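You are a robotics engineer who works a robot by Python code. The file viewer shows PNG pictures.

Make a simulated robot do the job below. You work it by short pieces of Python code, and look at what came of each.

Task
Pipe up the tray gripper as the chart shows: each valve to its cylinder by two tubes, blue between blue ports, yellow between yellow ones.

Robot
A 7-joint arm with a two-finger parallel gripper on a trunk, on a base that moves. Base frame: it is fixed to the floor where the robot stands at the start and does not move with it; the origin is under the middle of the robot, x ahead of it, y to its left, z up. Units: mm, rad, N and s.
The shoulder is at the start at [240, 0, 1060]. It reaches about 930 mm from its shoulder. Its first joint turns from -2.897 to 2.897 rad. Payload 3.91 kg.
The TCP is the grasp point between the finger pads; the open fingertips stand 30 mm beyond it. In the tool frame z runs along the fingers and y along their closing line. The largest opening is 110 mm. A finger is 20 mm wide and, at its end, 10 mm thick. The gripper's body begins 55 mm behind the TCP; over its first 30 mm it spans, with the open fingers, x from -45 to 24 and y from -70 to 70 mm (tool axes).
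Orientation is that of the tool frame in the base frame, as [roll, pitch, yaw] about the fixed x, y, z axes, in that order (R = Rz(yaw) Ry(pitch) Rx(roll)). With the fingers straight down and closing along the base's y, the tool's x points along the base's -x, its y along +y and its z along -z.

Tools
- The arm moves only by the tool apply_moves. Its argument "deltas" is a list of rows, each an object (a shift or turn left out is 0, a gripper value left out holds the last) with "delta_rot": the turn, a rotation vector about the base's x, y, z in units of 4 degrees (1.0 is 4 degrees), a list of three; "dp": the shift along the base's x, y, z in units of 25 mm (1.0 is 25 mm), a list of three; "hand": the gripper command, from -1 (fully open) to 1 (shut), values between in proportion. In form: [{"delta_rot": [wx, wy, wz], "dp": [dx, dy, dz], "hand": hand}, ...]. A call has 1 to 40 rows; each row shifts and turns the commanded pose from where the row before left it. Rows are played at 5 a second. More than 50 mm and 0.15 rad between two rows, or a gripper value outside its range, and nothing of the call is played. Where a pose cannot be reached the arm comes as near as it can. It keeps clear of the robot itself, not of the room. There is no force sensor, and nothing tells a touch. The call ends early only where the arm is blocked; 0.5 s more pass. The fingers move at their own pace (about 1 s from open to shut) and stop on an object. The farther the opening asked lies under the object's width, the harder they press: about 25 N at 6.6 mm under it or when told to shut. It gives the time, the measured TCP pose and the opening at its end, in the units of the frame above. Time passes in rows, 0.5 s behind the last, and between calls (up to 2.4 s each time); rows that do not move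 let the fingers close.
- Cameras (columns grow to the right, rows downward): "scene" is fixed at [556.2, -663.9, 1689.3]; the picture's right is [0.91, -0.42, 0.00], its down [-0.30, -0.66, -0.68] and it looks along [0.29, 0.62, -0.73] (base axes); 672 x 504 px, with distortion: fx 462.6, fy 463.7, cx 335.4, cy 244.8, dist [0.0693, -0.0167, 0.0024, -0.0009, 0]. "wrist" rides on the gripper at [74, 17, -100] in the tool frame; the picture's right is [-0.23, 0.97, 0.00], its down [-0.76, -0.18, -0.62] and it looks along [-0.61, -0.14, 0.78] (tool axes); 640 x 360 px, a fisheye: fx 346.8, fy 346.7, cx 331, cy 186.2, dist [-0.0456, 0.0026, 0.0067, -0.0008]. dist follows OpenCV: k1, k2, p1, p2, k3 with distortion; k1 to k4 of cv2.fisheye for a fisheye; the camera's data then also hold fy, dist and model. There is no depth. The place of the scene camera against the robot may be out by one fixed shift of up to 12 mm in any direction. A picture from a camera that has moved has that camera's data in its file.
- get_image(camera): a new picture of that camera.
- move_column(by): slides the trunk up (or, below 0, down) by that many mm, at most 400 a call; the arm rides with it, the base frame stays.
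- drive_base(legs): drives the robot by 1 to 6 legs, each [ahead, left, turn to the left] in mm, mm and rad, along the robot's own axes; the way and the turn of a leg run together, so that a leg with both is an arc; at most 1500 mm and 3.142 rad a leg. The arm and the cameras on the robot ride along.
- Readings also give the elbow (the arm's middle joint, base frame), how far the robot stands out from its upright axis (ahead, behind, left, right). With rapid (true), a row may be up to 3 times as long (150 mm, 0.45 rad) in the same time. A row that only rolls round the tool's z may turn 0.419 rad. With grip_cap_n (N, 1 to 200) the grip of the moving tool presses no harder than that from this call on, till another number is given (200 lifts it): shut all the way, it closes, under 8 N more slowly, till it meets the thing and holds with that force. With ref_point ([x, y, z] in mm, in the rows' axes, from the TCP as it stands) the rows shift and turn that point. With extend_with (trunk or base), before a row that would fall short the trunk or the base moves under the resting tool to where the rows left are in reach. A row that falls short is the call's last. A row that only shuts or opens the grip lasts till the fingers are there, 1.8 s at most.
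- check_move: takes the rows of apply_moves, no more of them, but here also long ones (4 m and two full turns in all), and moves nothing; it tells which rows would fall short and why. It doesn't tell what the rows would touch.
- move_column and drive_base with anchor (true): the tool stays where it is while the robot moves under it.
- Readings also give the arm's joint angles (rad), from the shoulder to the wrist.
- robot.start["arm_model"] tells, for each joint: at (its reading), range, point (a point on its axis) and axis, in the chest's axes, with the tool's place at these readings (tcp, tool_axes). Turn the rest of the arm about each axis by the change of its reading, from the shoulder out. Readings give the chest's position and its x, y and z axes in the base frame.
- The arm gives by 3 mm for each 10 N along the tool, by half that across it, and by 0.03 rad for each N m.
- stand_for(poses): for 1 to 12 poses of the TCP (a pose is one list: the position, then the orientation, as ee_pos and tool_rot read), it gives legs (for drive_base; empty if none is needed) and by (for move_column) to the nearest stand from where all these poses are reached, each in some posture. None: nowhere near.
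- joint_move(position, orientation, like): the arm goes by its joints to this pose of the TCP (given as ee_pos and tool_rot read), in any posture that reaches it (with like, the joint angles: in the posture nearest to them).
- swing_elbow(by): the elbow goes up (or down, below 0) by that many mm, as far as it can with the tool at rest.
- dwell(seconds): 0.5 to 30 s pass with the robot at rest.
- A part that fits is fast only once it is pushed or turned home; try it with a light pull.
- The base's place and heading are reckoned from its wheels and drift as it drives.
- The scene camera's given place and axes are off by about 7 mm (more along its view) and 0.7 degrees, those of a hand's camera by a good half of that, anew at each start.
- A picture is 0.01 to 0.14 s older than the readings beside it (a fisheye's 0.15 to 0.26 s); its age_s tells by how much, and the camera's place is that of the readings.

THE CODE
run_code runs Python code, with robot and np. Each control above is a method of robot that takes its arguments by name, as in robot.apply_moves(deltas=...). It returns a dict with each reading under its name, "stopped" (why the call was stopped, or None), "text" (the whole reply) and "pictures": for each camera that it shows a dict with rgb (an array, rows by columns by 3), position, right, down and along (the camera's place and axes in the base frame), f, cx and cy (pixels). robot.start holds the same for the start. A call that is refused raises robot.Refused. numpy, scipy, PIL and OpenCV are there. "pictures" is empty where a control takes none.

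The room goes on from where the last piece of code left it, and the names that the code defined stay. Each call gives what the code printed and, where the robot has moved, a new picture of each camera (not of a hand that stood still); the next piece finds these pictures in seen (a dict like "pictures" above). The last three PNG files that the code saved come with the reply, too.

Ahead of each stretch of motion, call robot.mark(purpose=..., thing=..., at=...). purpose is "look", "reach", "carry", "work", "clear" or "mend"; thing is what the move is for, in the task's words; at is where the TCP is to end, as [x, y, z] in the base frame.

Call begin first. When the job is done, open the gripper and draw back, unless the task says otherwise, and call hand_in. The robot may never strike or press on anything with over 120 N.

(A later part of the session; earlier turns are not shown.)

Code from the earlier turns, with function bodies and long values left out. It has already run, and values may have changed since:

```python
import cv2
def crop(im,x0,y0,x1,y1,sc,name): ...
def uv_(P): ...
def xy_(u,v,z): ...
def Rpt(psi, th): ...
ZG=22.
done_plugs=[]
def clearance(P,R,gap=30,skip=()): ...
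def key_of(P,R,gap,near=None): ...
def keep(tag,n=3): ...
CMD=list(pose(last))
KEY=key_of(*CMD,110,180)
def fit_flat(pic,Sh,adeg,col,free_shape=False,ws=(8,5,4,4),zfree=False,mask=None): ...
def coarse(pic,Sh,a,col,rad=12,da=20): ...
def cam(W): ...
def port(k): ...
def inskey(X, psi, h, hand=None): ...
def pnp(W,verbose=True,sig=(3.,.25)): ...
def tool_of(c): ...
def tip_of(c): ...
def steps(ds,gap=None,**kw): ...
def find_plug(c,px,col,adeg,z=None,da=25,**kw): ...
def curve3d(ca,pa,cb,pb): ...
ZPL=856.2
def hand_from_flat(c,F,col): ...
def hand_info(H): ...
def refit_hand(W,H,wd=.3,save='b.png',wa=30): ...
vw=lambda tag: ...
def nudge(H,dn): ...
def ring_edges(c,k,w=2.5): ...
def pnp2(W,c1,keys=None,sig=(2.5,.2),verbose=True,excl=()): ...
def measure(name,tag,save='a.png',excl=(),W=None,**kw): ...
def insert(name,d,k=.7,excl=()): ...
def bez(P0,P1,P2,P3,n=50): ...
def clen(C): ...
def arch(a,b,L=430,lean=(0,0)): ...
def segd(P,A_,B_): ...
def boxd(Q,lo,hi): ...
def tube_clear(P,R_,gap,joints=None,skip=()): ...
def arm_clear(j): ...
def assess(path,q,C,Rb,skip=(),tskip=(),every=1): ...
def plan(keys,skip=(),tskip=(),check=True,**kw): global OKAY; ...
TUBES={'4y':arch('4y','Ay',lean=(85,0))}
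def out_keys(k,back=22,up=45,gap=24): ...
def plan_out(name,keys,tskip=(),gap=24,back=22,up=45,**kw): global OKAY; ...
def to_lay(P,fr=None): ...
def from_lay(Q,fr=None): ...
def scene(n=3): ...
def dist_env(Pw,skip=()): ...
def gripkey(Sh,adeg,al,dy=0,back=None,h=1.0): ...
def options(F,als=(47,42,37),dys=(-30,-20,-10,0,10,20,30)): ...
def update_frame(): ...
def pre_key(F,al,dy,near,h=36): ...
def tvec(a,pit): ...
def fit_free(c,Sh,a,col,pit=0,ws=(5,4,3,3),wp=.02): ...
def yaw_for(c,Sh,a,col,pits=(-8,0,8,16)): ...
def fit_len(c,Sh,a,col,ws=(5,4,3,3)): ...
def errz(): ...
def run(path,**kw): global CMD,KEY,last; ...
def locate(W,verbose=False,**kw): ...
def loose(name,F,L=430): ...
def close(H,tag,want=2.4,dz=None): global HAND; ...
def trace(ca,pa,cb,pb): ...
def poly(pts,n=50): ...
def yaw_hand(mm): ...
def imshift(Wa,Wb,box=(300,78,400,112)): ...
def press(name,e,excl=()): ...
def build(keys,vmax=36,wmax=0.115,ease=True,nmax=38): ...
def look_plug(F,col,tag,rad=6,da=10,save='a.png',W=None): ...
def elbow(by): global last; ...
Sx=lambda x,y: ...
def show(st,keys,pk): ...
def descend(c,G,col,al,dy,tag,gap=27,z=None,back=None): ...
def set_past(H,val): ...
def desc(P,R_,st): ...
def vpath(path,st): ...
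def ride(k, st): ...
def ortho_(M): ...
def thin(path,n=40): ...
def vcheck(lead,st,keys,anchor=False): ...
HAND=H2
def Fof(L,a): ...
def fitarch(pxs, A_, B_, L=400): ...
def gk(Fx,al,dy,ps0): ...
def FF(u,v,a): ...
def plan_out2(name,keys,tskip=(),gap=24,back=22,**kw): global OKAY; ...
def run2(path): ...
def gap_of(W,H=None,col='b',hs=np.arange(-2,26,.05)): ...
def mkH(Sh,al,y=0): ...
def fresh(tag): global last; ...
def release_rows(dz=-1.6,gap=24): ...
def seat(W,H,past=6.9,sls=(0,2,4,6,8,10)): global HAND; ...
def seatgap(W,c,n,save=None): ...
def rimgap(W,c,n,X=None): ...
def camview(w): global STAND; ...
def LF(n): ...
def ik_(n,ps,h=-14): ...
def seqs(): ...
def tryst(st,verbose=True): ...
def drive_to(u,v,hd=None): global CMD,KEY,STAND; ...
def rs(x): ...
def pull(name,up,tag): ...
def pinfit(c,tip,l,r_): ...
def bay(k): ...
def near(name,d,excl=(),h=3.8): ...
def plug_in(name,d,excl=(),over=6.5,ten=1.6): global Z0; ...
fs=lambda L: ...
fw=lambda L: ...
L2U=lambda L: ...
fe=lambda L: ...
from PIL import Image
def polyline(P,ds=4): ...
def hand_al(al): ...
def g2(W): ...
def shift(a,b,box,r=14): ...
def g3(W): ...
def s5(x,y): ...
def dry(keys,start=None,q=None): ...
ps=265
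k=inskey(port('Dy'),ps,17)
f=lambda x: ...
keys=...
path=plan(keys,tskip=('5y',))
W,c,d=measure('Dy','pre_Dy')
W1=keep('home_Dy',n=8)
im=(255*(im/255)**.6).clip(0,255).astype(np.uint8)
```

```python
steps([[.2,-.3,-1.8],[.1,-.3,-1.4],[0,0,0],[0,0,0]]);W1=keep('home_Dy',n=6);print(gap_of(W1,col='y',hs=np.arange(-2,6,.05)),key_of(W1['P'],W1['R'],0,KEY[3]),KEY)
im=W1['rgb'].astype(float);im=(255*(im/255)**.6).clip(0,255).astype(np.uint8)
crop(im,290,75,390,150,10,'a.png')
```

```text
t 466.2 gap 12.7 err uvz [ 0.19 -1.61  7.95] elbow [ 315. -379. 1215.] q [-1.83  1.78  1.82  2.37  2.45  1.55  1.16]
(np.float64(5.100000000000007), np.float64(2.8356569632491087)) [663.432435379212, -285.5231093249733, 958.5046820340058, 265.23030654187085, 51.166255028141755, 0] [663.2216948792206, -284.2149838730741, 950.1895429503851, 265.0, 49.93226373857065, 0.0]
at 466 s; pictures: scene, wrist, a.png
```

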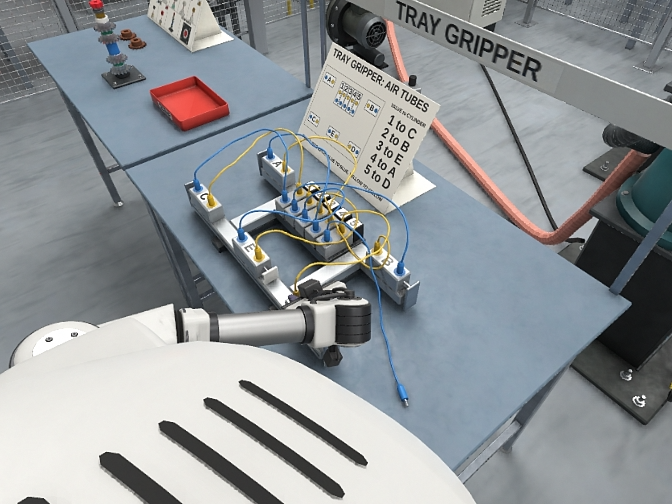

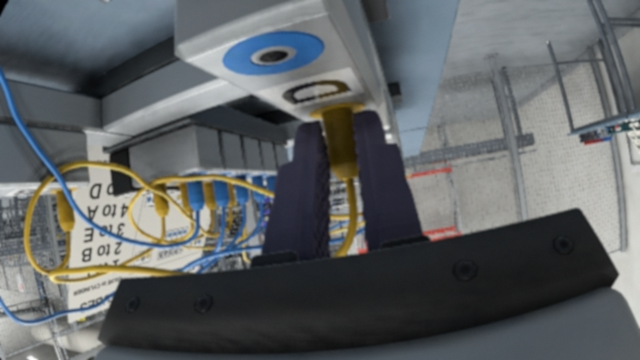

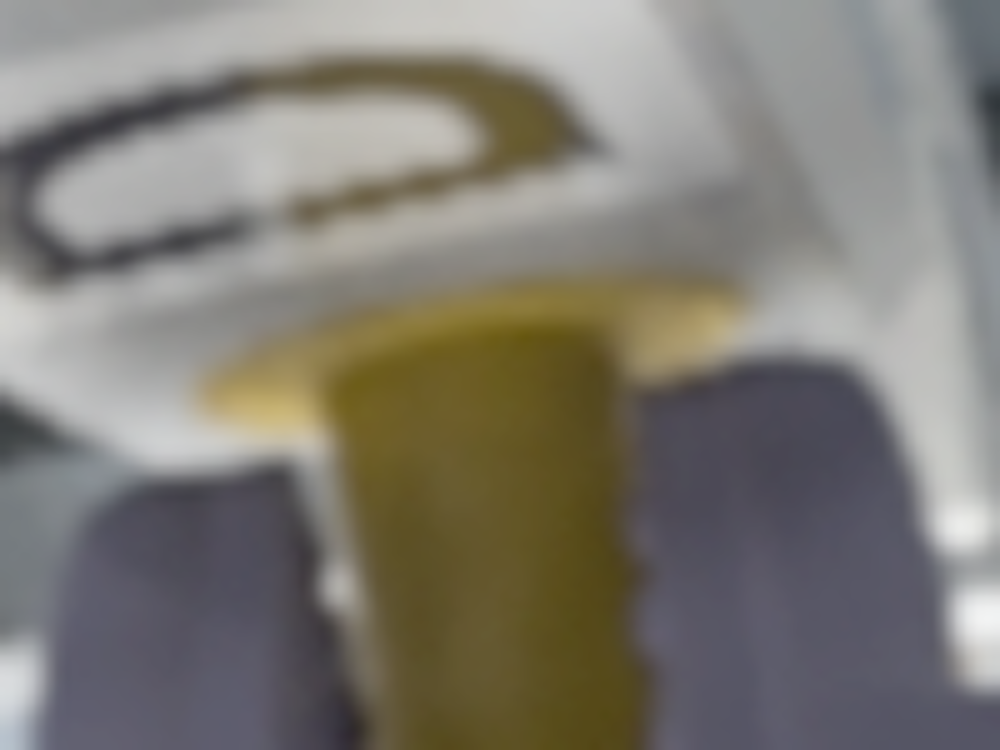

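```python
Z0=958.0;up=Z0+1.5-KEY[2]
steps([[0,0,up*f] for f in(.45,.4,.15,0,0)]);W=keep('pull_Dy',n=6);print(key_of(W['P'],W['R'],0,KEY[3]),KEY)
print('ring shift',shift(W1,W,(300,78,368,106)),'cone',shift(W1,W,(334,160,356,186)))
Image.fromarray(np.hstack([g3(W1),g3(W)])).save('a.png')
Sc=scene(6);crop(Sc['rgb'],240,180,450,420,5,'b.png')
```

```text
t 467.3 gap 12.7 err uvz [ 0.08 -0.76 -0.86] elbow [ 311. -378. 1216.] q [-1.84  1.79  1.8   2.37  2.42  1.53  1.18]
[663.4208737003595, -285.02159275213376, 958.5975321464747, 264.849418775297, 49.79150988249626, 0] [663.2216948792206, -284.2149838730741, 959.5, 265.0, 49.93226373857065, 0.0]
ring shift (np.float64(-0.38), np.float64(-2.12), 0.95) cone (np.float64(0.25), np.float64(-0.12), 0.95)
at 467 s; pictures: scene, wrist, a.png, b.png
```

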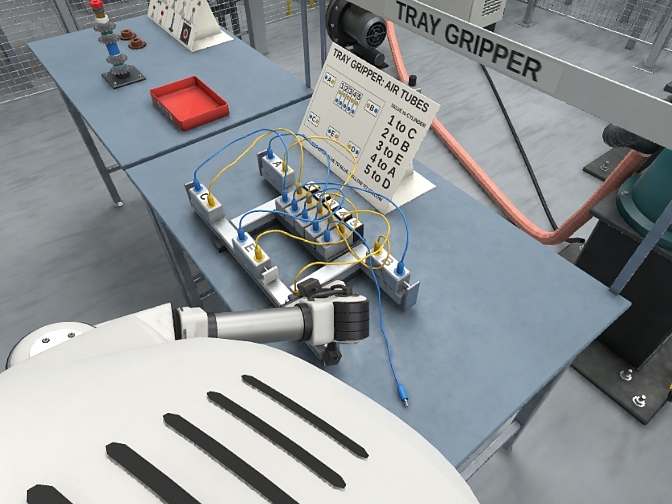

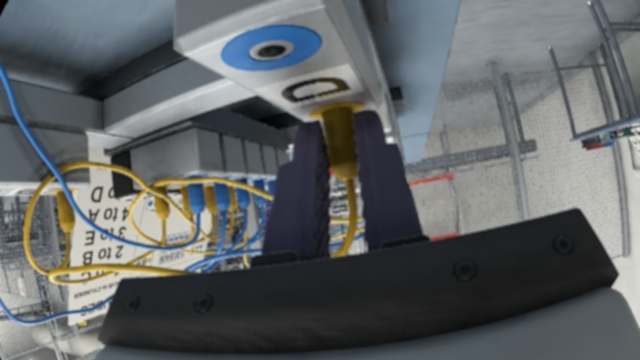

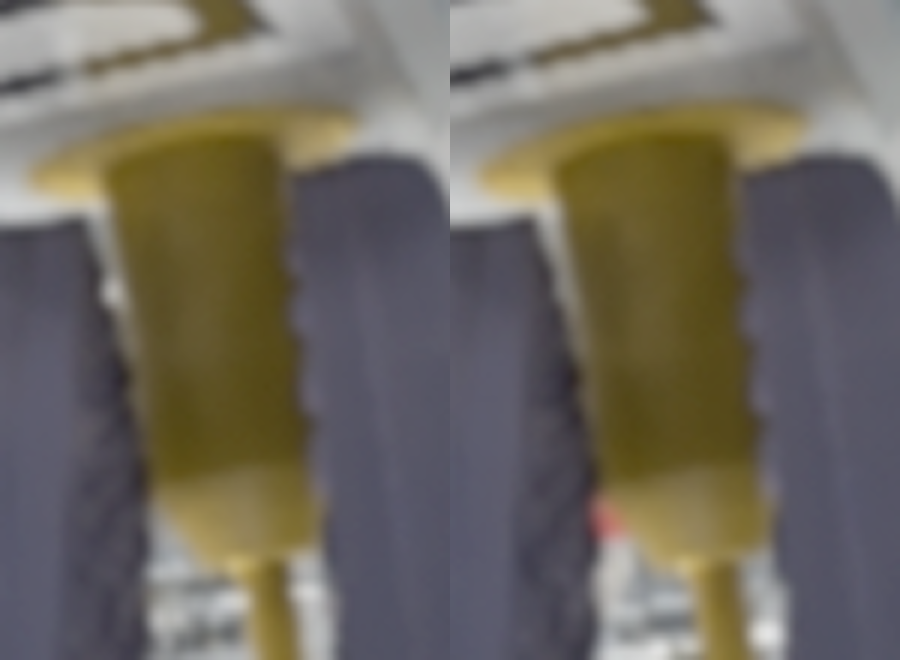

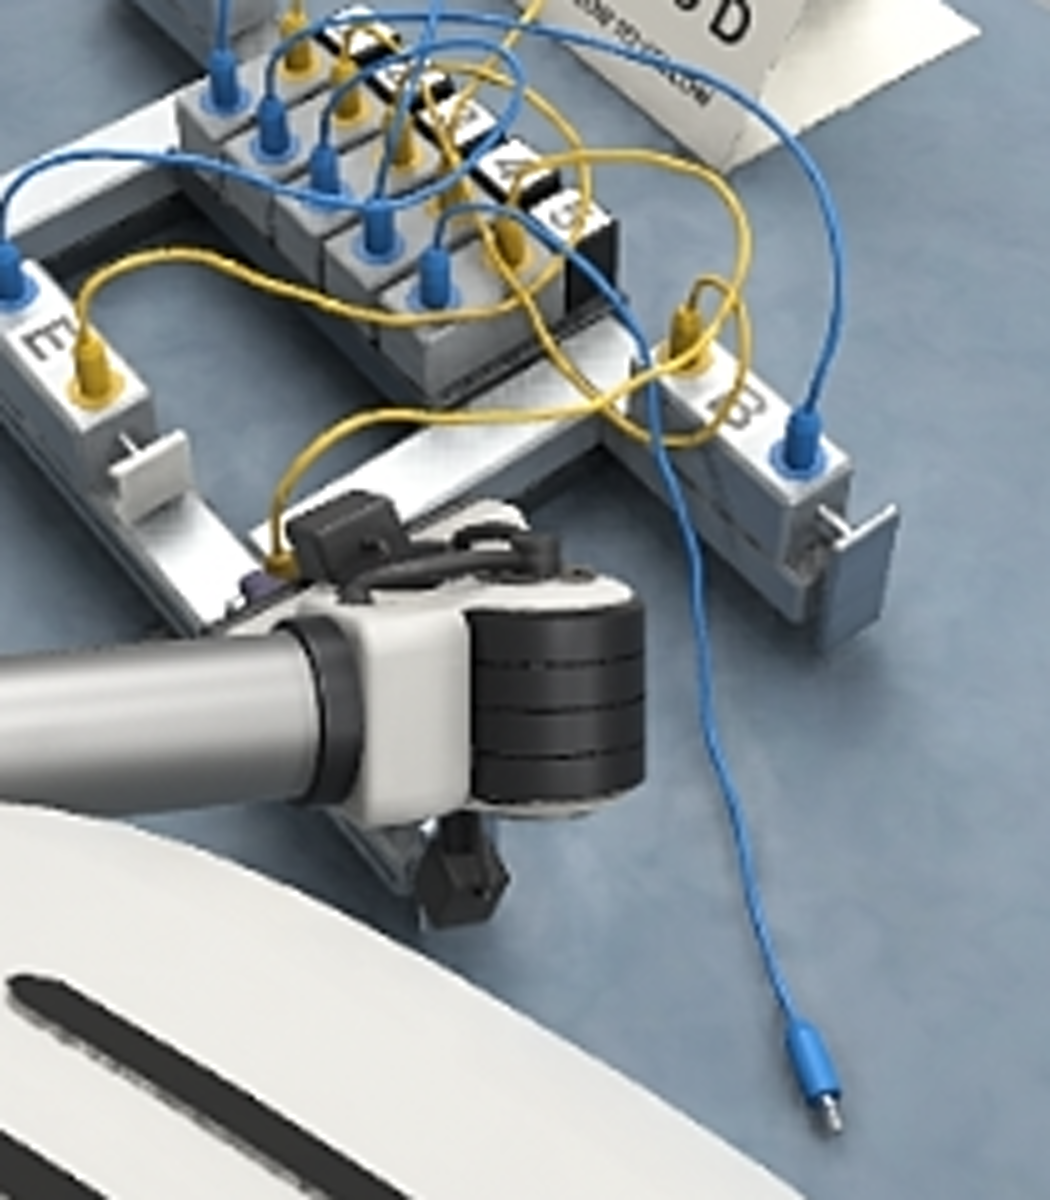

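```python
done_plugs.append('Dy')
def s5(x,y): return (240+(x+.5)/5-.5,180+(y+.5)/5-.5)
py=[s5(*p) for p in [(278,550),(283,490),(320,440),(380,415),(470,415),(550,412),(610,395),(670,365),(720,320),(745,260),(735,205),(690,167),(630,155),(560,160),(520,170),(512,210)]]
cw=locate(W)
Image.fromarray(cv2.resize(W['rgb'][140:340,0:280],None,fx=5,fy=5,interpolation=cv2.INTER_CUBIC)).save('a.png')
trace(cw,[(180,272),(150,270),(120,268),(90,267),(65,267),(50,272),(70,276),(100,270),(130,257),(150,245)],Sc,py)
FB=find_plug(Sc,(403,393),'b',250)
Wb=vw('at_Y4a');cb_=cam(Wb);Sh,a=coarse(cb_,np.r_[FB['Sh'][:2],ZPL],FB['a'],'b',rad=8,da=10);GB=fit_flat(cb_,Sh,a,'b',ws=(4,3));print('by wrist',uv_(GB['Sh']),GB['a']-13.3)
```

```text
[180 272] [[756.0, -303.0, 1002.0]]
[150 270] [[771.0, -310.0, 999.0], [866.0, -219.0, 1013.0]]
[120 268] [[787.0, -317.0, 996.0], [894.0, -231.0, 1008.0]]
[ 90 267] [[809.0, -322.0, 994.0], [915.0, -252.0, 1003.0]]
[ 65 267] [[837.0, -324.0, 993.0], [914.0, -281.0, 999.0]]
[ 50 272] [[868.0, -321.0, 997.0], [870.0, -320.0, 997.0]]
[ 70 276] [[827.0, -327.0, 998.0], [912.0, -279.0, 1007.0]]
[100 270] [[801.0, -321.0, 996.0], [907.0, -246.0, 1007.0]]
[130 257] [[783.0, -311.0, 991.0], [891.0, -218.0, 1000.0]]
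[150 245] [[776.0, -301.0, 987.0], [877.0, -201.0, 992.0]]
plug shoulder [ 728.99 -532.78  856.2 ] a 246.8 rms 0.09 29
by wrist [ 724.51 -533.21  856.2 ] 247.12099367392142
at 467 s; pictures: a.png
```

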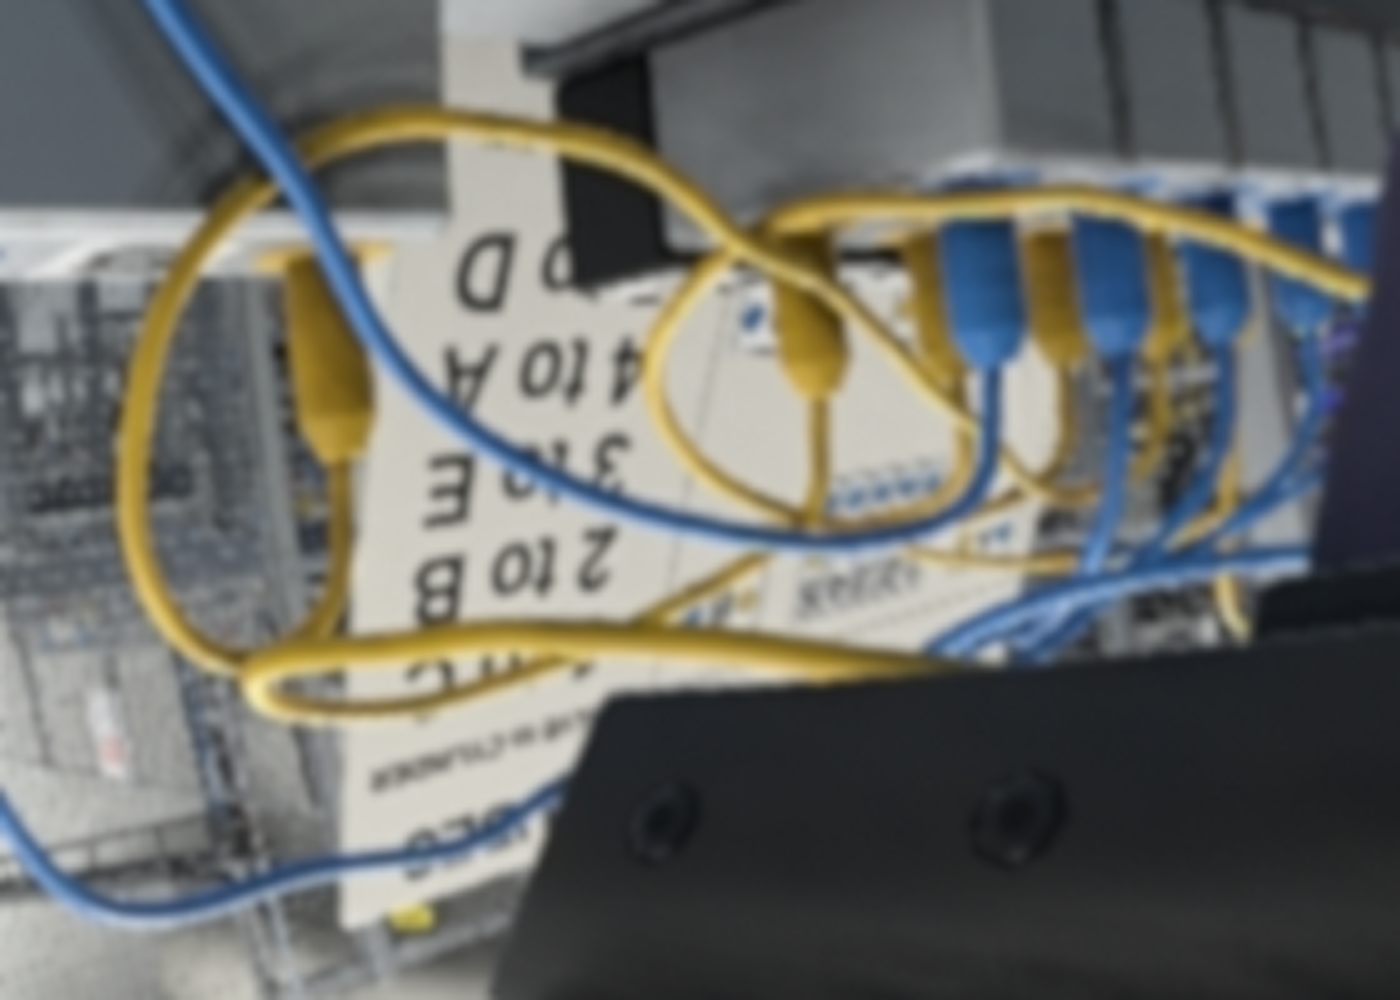

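```python
TUBES['5y']=polyline([(664,-279,971),(668,-279,995),(690,-280,1010),(720,-284,1009),(751,-291,1002),(782,-305,996),(805,-310,994),(833,-312,993),(864,-309,997),(895,-295,1000),(910,-268,1003),(908,-238,1005),(888,-215,1008),(862,-200,1005),(854,-186,992),(853,-182,971)])
T5b=TUBES['5b'];TUBES['5b']=T5b[:-20]
FB=dict(Sh=GB['Sh'],a=GB['a'])
for al in (50,47,44,41):
    o=[]
    for dy in (-9,-6,-3,0,3):
        k=gripkey(FB['Sh'],FB['a'],al,dy);R_=Rpt(FB['a']-13.3+dy,-al);P=xy_(*k)-ZG*R_[:,2];cl=clearance(P,R_,30)
        o.append((dy,{n:v for n,v in cl.items() if v[0]<32 and n!='fing'},tube_clear(P,R_,30)))
    print(al);[print('  ',x) for x in o]
```

```text
50
   (-9, {'body': (31.8, 'D'), 'conn': (28.8, 'table'), 'flange': (18.7, 'B'), 'wrist': (1.8, 'pBb')}, (-4.9, '5y', 'wrist'))
   (-6, {'body': (27.6, 'D'), 'conn': (28.8, 'table'), 'flange': (23.0, 'B'), 'wrist': (8.6, 'pBb')}, (-8.8, '5y', 'wrist'))
   (-3, {'body': (23.1, 'D'), 'conn': (28.8, 'table'), 'flange': (28.7, 'B'), 'wrist': (7.9, 'pBb')}, (-12.4, '5y', 'wrist'))
   (0, {'body': (18.4, 'D'), 'conn': (28.8, 'table'), 'wrist': (14.3, 'pBb')}, (-15.3, '5y', 'wrist'))
   (3, {'body': (13.4, 'D'), 'conn': (28.8, 'table'), 'wrist': (23.7, 'pBb')}, (-16.9, '5y', 'wrist'))
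47
   (-9, {'body': (31.7, 'D'), 'flange': (25.6, 'B'), 'wrist': (7.6, 'pBb')}, (4.2, 'Bb', 'wrist'))
   (-6, {'body': (27.5, 'D'), 'flange': (30.2, 'B'), 'wrist': (11.7, 'pBb')}, (0.6, '5y', 'wrist'))
   (-3, {'body': (23.1, 'D'), 'wrist': (18.1, 'pBb')}, (-2.6, '5y', 'wrist'))
   (0, {'body': (18.4, 'D'), 'wrist': (21.4, 'pBb')}, (-5.2, '5y', 'wrist'))
   (3, {'body': (13.6, 'D'), 'wrist': (28.1, 'pBb')}, (-6.7, '5y', 'wrist'))
44
   (-9, {'body': (31.6, 'D'), 'wrist': (18.6, 'pBb')}, (13.5, 'Bb', 'wrist'))
   (-6, {'body': (27.5, 'D'), 'wrist': (20.6, 'pBb')}, (10.8, '5y', 'wrist'))
   (-3, {'body': (23.1, 'D'), 'wrist': (26.3, 'pBb')}, (7.7, '5y', 'wrist'))
   (0, {'body': (18.4, 'D'), 'wrist': (31.5, 'pBb')}, (5.7, '5y', 'wrist'))
   (3, {'body': (13.5, 'D')}, (4.2, '5y', 'wrist'))
41
   (-9, {'body': (31.4, 'D'), 'wrist': (30.7, 'pBb')}, (23.4, 'Bb', 'wrist'))
   (-6, {'body': (27.3, 'D'), 'wrist': (31.7, 'pBb')}, (21.3, '5y', 'wrist'))
   (-3, {'body': (23.0, 'D')}, (18.7, '5y', 'wrist'))
   (0, {'body': (18.4, 'D')}, (16.9, '5y', 'wrist'))
   (3, {'body': (13.5, 'D')}, (15.5, '5y', 'wrist'))
at 467 s; pictures: none, as the robot has not moved
```

```python
k=pre_key(FB,41,-3,250);print(np.round(k,1))
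keys=[[668,-345,1015,264,36,30],[700,-440,1020,256,3,32],[728,-510,955,247,-30,32],k]
path=plan_out2('Dy',keys,gap=24)
print(min((tube_clear(p[0],p[1],p[2])+(i,)) for i,p in enumerate(path) if i>3))
```

```text
[ 732.2 -515.2  899.3  244.1  -41.    32. ]
17 rows; hand {'body': (25.4, 'D', 16), 'fing': (14.4, 'D', 0)} | tubes (9.8, '5y', 'fing', 0) | arm (76.2, 'pBb', 16) | ik err 0.0 margin (0.13, 4, 1) q [-1.48  1.48  1.69  1.82  1.    1.68  1.84] elbow [ 438. -354. 1108.]
check: every row is in reach
(37.9, '5y', 'wrist', 18)
at 467 s; pictures: scene, wrist
```

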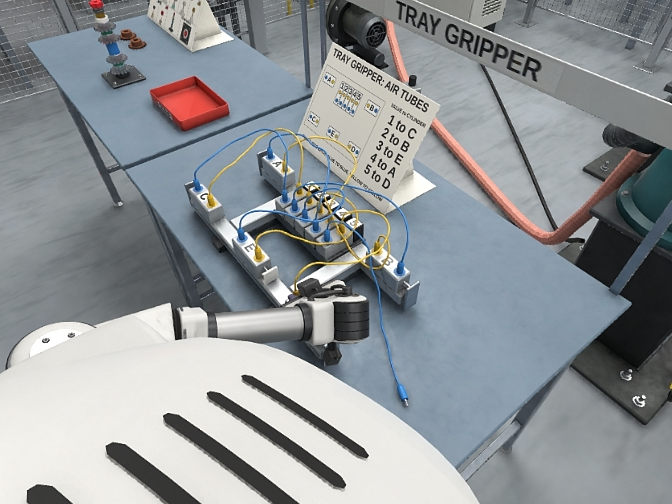

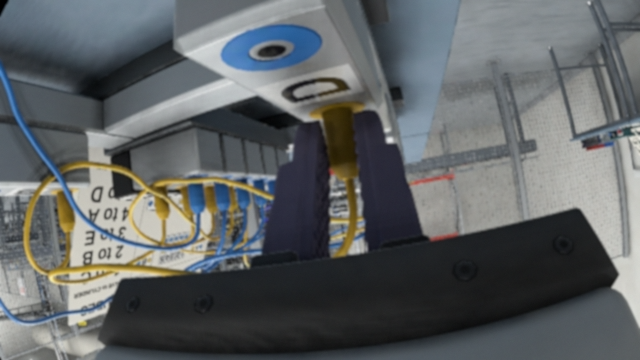

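```python
assert OKAY
robot.mark(purpose='reach',thing='free end of the blue tube of valve 5',at=[float(x) for x in path[-1][0]])
run(path+[path[-1]])
W,c,G=look_plug(FB,'b','pre_B3a',rad=8)
```

```text
t 472.1 gap 31.5 err uvz [ 0.7   0.91 -0.9 ] elbow [ 438. -358. 1082.] q [-1.49  1.39  1.63  1.82  1.06  1.75  1.81]
plug shoulder [ 725.88 -534.47  856.85] a 247.4 rms 0.06 z by length 856.1 by size 857.2 98
hand key [ 731.75 -515.79  897.84  244.11  -41.23   32.  ] cmd [ 732.21 -515.2   899.3   244.12  -41.     32.  ]
at 472 s; pictures: scene, wrist, a.png
```

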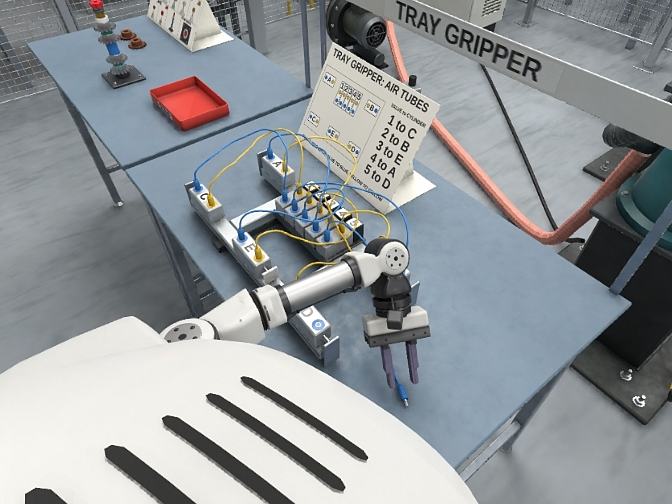

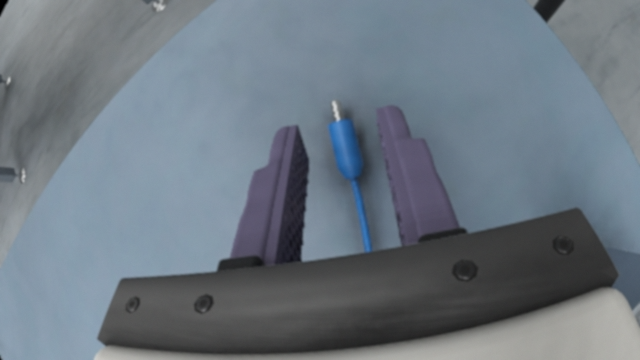

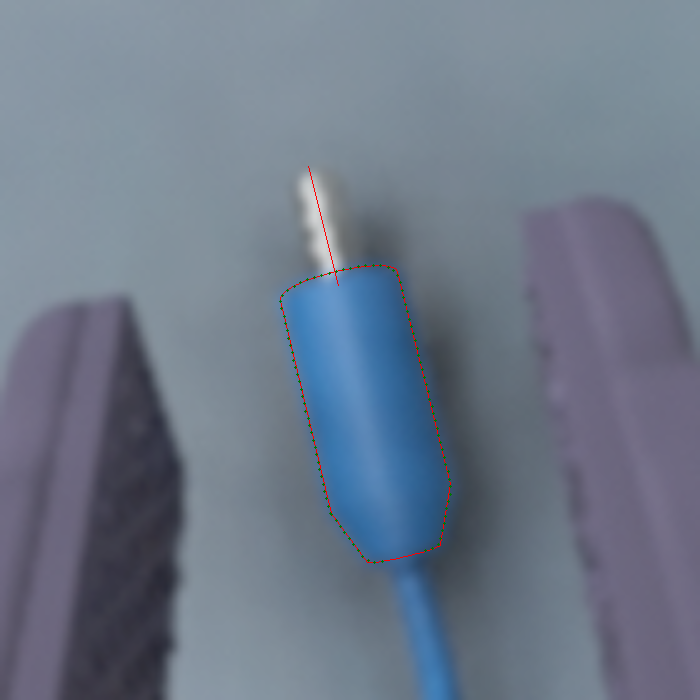

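```python
W,c,G,H=descend(c,G,'b',41,-3.3,'at_B3a',back=18.5)
```

```text
5 rows; hand {'body': (24.4, 'D', 1), 'wrist': (34.8, 'pBb', 4), 'fing': (1.5, 'table', 4)} | tubes (19.2, '5y', 'wrist', 4) | arm (52.2, 'pBb', 4) | ik err 0.0 margin (0.28, 6, 0) q [-1.47  1.41  1.73  1.8   1.08  1.66  1.86] elbow [ 440. -358. 1084.]
t 473.4 gap 27.5 err uvz [ 0.56 -0.58 -0.45] elbow [ 441. -362. 1062.] q [-1.48  1.35  1.69  1.8   1.12  1.72  1.83]
plug shoulder [ 725.34 -534.56  854.19] a 247.1 rms 0.12 z by length 853.2 by size 854.7 106
hand key [ 732.45 -520.82  861.65  244.04  -41.23   27.  ] cmd [ 732.16 -519.31  863.84  244.15  -41.     27.  ]
Sh [ 6.73  0.   37.82] alpha 41.23 | far corner: 17.7 behind, 5.1 past axis | near corner 2.7 behind
at 473 s; pictures: scene, wrist, a.png
```

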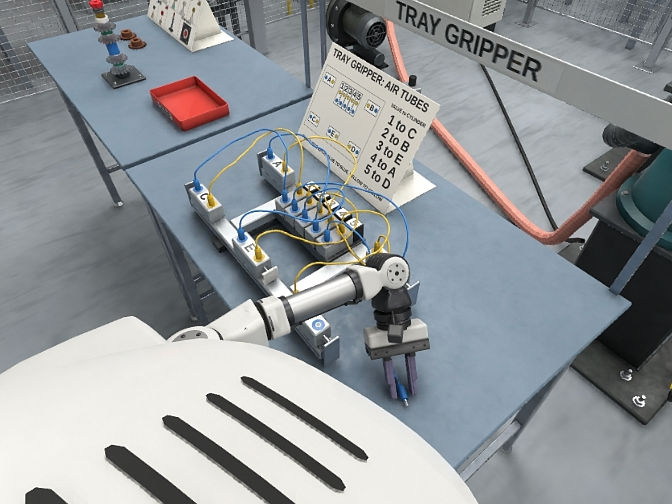

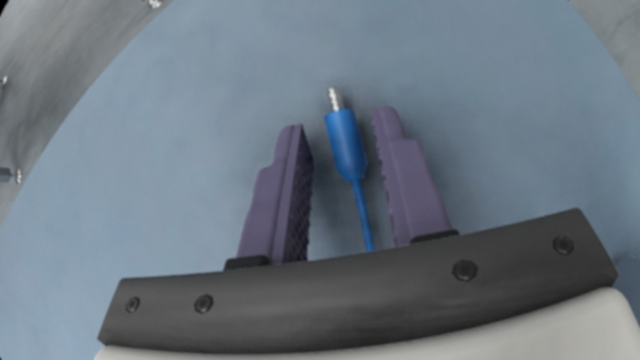

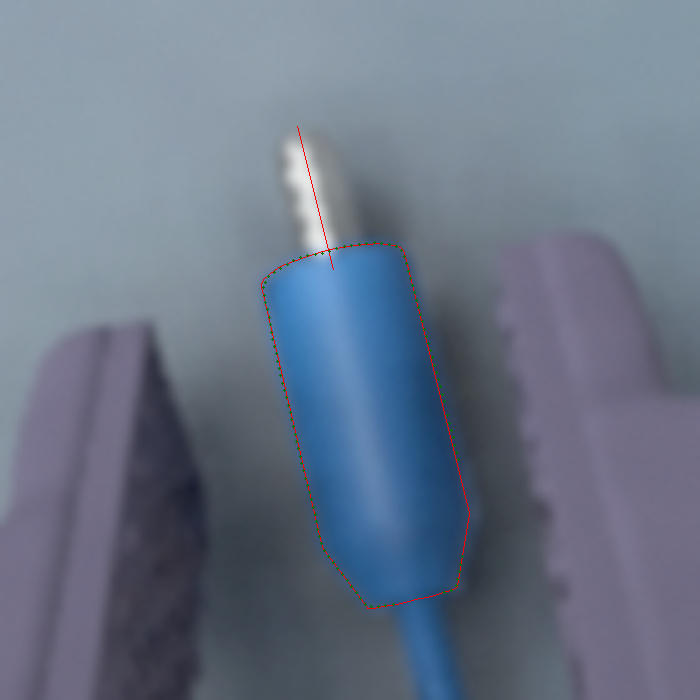

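```python
robot.mark(purpose='reach',thing='grip the free end of the blue tube',at=[float(x) for x in CMD[0]])
close(H,'held_B3a');set_past(HAND,6.9);hand_info(HAND)
for ps in (275,285,295):
    k=inskey(port('Db'),ps,17);kh=inskey(port('Db'),ps,-22);f=lambda x:244+(ps-244)*x
    keys=[[730,-520,892,245,-39,0],[722,-497,975,f(.3),-15,0],[698,-430,1030,f(.75),20,0],[k[0]+3,k[1]-12,1018,ps,45,0],k]
    print(ps);path=plan(keys+[kh],tskip=('5b',),skip=('pDb',))
```

```text
t 474.2 stopped None gap 13.1 q [-1.484, 1.347, 1.686, 1.801, 1.122, 1.716, 1.833] elbow [ 436.08 -361.72 1062.8 ] chest z 1146.2
slide -0.35 lateral -0.54 toward camera 0.96 yaw 2.0 tilt -0.0 rms 0.10 n 105
Sh [ 7.35  0.02 36.56] alpha 41.23 | far corner: 17.4 behind, 6.5 past axis | near corner 2.3 behind
t [0.75 0.04 0.66]
Sh [ 7.53  0.06 36.19] alpha 41.23 | far corner: 17.3 behind, 6.9 past axis | near corner 2.2 behind
275
19 rows; hand {'body': (23.5, 'D', 0), 'fing': (-7.2, 'D', 18)} | tubes (30.9, '5y', 'wrist', 0) | arm (66.4, 'pBb', 0) | ik err 0.0 margin (0.11, 4, 16) q [-1.61  1.9   1.88  2.44  2.2   1.72  0.78] elbow [ 394. -371. 1254.]
check: every row is in reach
285
19 rows; hand {'body': (23.5, 'D', 0), 'fing': (-7.2, 'D', 18)} | tubes (31.4, '5y', 'wrist', 0) | arm (67.0, 'pBb', 0) | ik err 0.0 margin (0.14, 2, 15) q [-1.51  1.93  1.9   2.36  2.06  1.77  0.63] elbow [ 426. -372. 1263.]
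check: every row is in reach
295
20 rows; hand {'body': (23.6, 'D', 0), 'fing': (-7.2, 'D', 19)} | tubes (31.2, '5y', 'wrist', 0) | arm (66.7, 'pBb', 0) | ik err 0.0 margin (0.12, 2, 16) q [-1.44  1.95  1.92  2.26  1.92  1.81  0.52] elbow [ 451. -374. 1268.]
check: every row is in reach
at 474 s; pictures: scene, wrist, b.png
```

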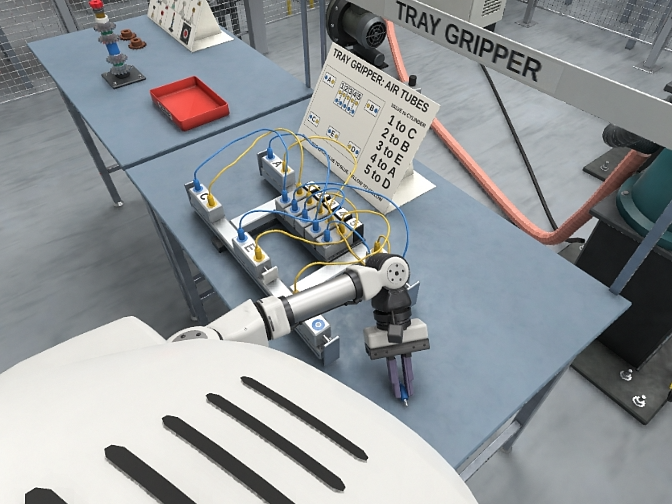

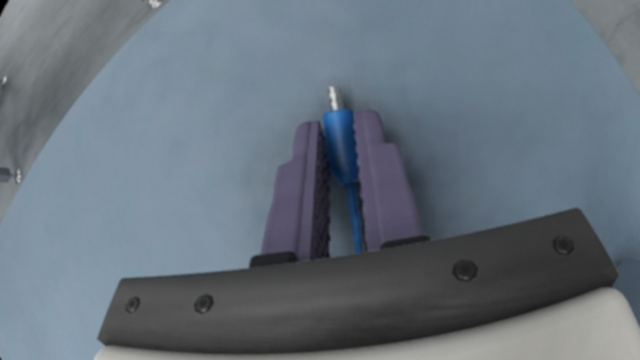

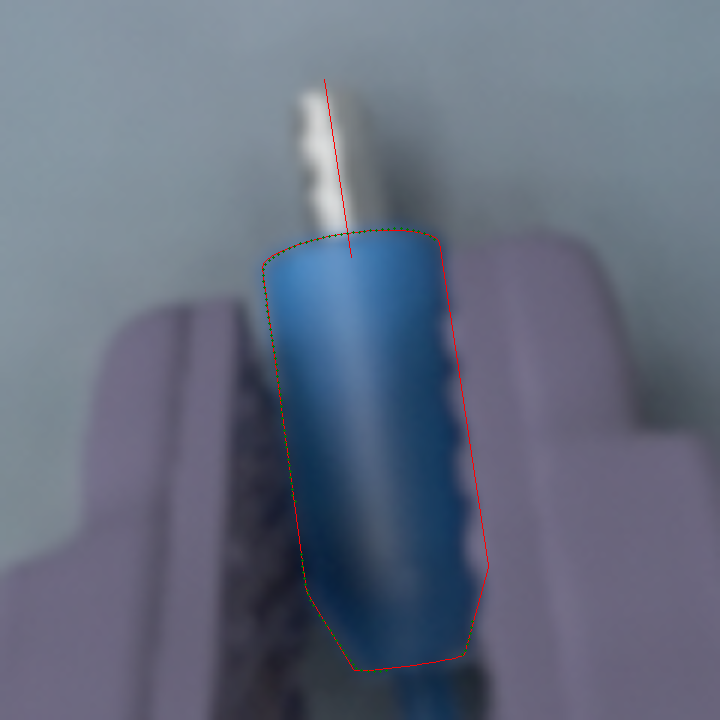

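```python
ps=284;k=inskey(port('Db'),ps,17);f=lambda x:244+(ps-244)*x
keys=[[730,-520,892,245,-39,0],[722,-497,975,f(.3),-15,0],[698,-430,1030,f(.75),20,0],[k[0]+3,k[1]-12,1018,ps,45,0],k]
path=plan(keys,tskip=('5b',));assert OKAY
robot.mark(purpose='carry',thing='blue tube end to port D blue',at=[float(x) for x in path[-1][0]])
run(path+[path[-1]]*2)
W,c,d=measure('Db','pre_Db')
Image.fromarray(W['rgb']).resize((1280,720),Image.LANCZOS).save('b.png')
```

```text
18 rows; hand {'body': (23.5, 'D', 0), 'fing': (17.1, 'table', 0)} | tubes (31.2, '5y', 'wrist', 0) | arm (66.8, 'pBb', 0) | ik err 0.0 margin (0.14, 2, 15) q [-1.57  1.99  1.78  2.38  1.99  1.78  0.71] elbow [ 409. -381. 1284.]
check: every row is in reach
t 478.4 gap 13.0 err uvz [-0.17  0.22 -1.01] elbow [ 407. -377. 1276.] q [-1.58  1.94  1.77  2.38  2.01  1.81  0.72]
pnp2 {'Db': 64} shift [ 1.58 -0.62 -0.29] rot [-0.15 -0.   -0.06] bias [0.09 0.12] med 0.05 sd [0.55 0.72 0.89]
tip - port [ 0.13 -1.2  16.48] (away from camera -1.19, sideways 0.16) axis deg [-1.79 -0.64]
at 478 s; pictures: scene, wrist, a.png, b.png
```

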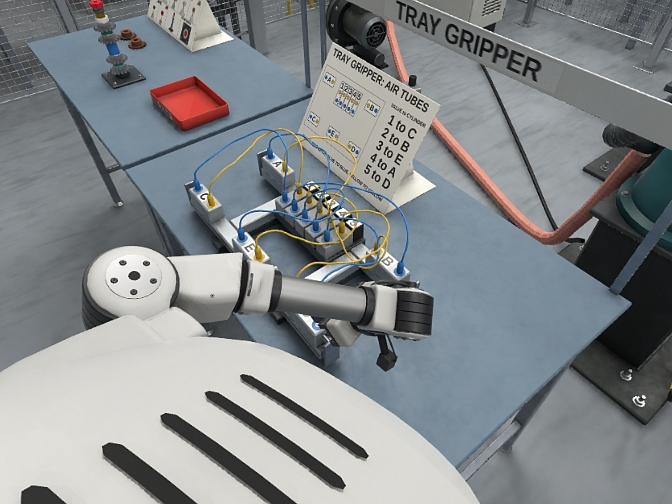

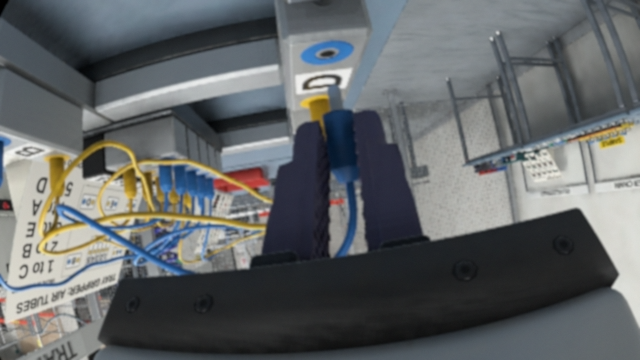

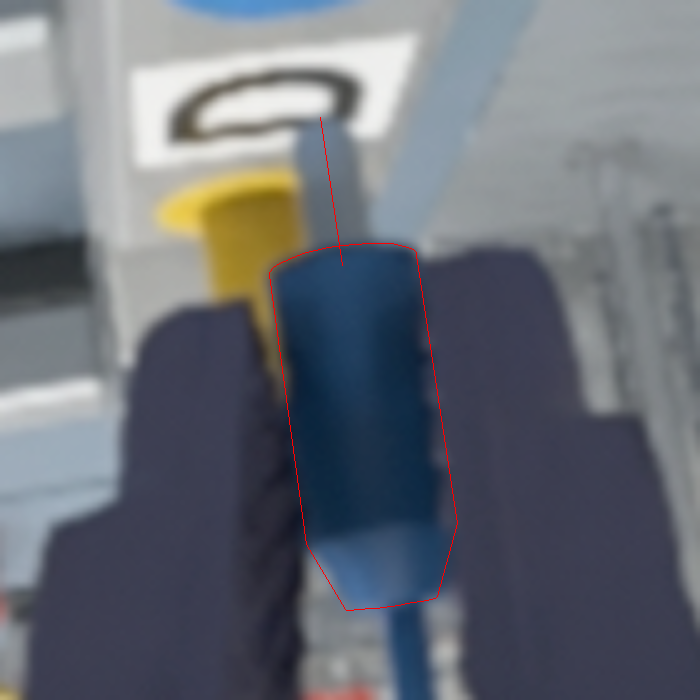

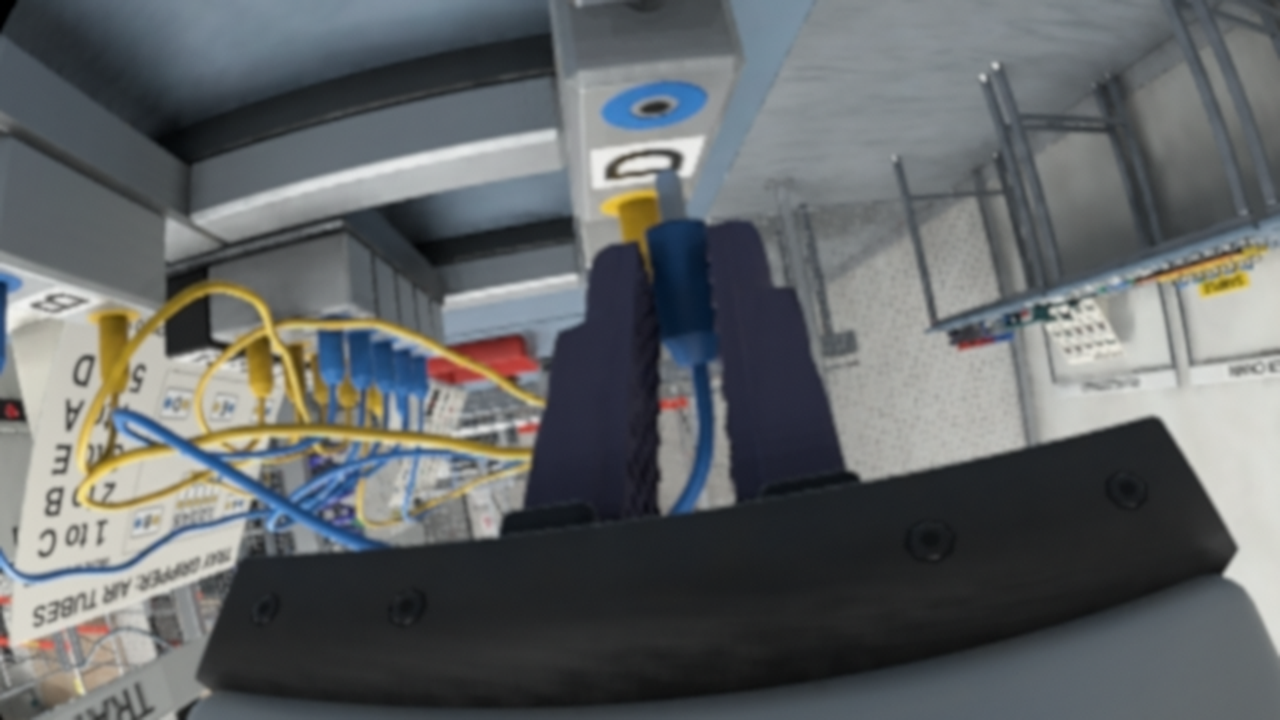

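```python
plug_in('Db',d,over=7.5)
```

```text
t 479.3 gap 13.0 err uvz [ 0.93 -0.38  0.47] elbow [ 407. -374. 1266.] q [-1.57  1.93  1.8   2.38  2.04  1.8   0.7 ]
pnp2 {'Db': 60} shift [ 1.11 -0.66 -0.03] rot [ 0.15 -0.03 -0.05] bias [0.14 0.12] med 0.06 sd [0.55 0.69 0.81]
tip - port [ 0.71 -1.31  3.67] (away from camera -1.44, sideways -0.37) axis deg [-1.81 -0.95]
t 480.5 gap 13.0 err uvz [ 1.22 -0.84  0.94] elbow [ 410. -374. 1261.] q [-1.56  1.92  1.84  2.37  2.06  1.8   0.69]
gap in 7.3500000000000085 0.9417161120014725
t 481.4 gap 13.0 err uvz [-0.13 -1.34  8.44] elbow [ 418. -370. 1254.] q [-1.54  1.9   1.87  2.37  2.09  1.81  0.66]
home gap 25.35  neutral by picture 956.5 by reading 957.7
NOT HOME?
at 481 s; pictures: scene, wrist, b.png
```

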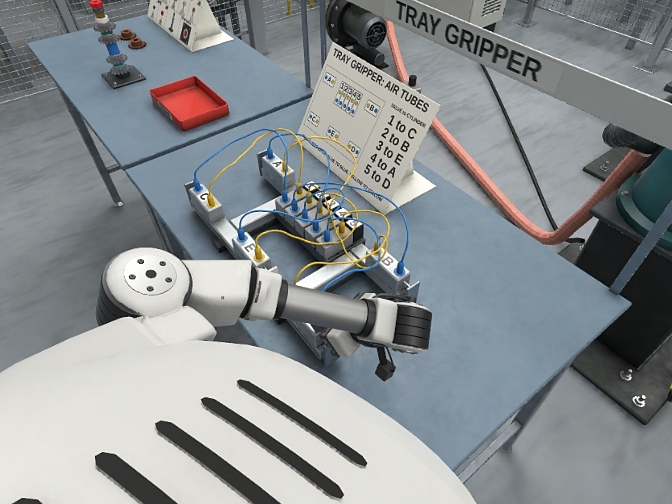

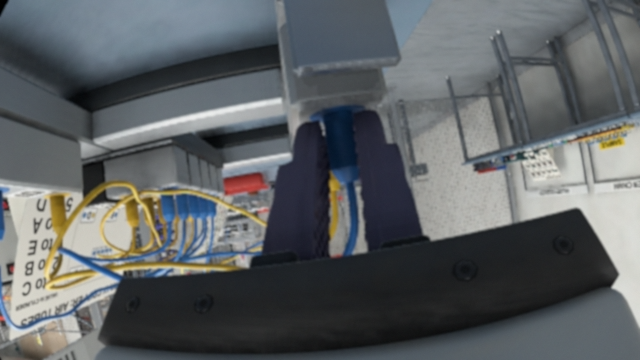

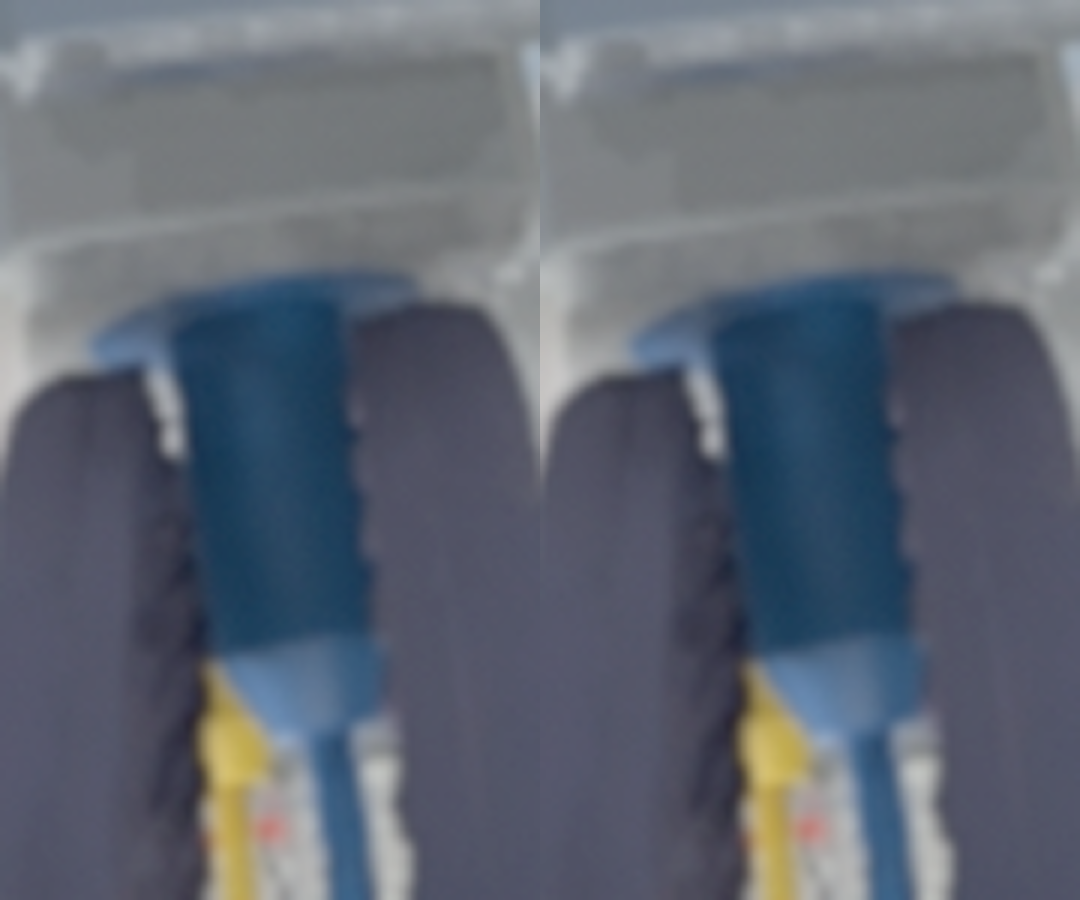

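```python
W1=keep('home_Db',n=6);print(gap_of(W1,col='b',hs=np.arange(-2,8,.05)))
Z0=957.2;up=Z0+1.6-KEY[2]
steps([[0,0,up*f] for f in(.45,.4,.15,0,0)]);W=keep('pull_Db',n=6);print(key_of(W['P'],W['R'],0,KEY[3]),KEY,gap_of(W,col='b',hs=np.arange(-2,8,.05)))
Image.fromarray(np.hstack([g3(W1),g3(W)])).save('a.png')
Sc=scene(6);crop(Sc['rgb'],170,110,450,380,4,'b.png')
```

```text
(np.float64(0.10000000000000187), np.float64(0.18474910393546903))
t 482.5 gap 13.0 err uvz [-0.58  0.2  -0.7 ] elbow [ 414. -369. 1260.] q [-1.55  1.91  1.85  2.37  2.07  1.78  0.68]
[664.9253794286739, -354.44366971647685, 957.915867183918, 284.1290326500358, 48.12859314033061, 0] [665.5308759099283, -354.4749780589383, 958.8000000000001, 284.0, 48.7694557853108, 0.0] (np.float64(0.5500000000000025), np.float64(0.30061919570520856))
at 483 s; pictures: scene, wrist, a.png, b.png
```

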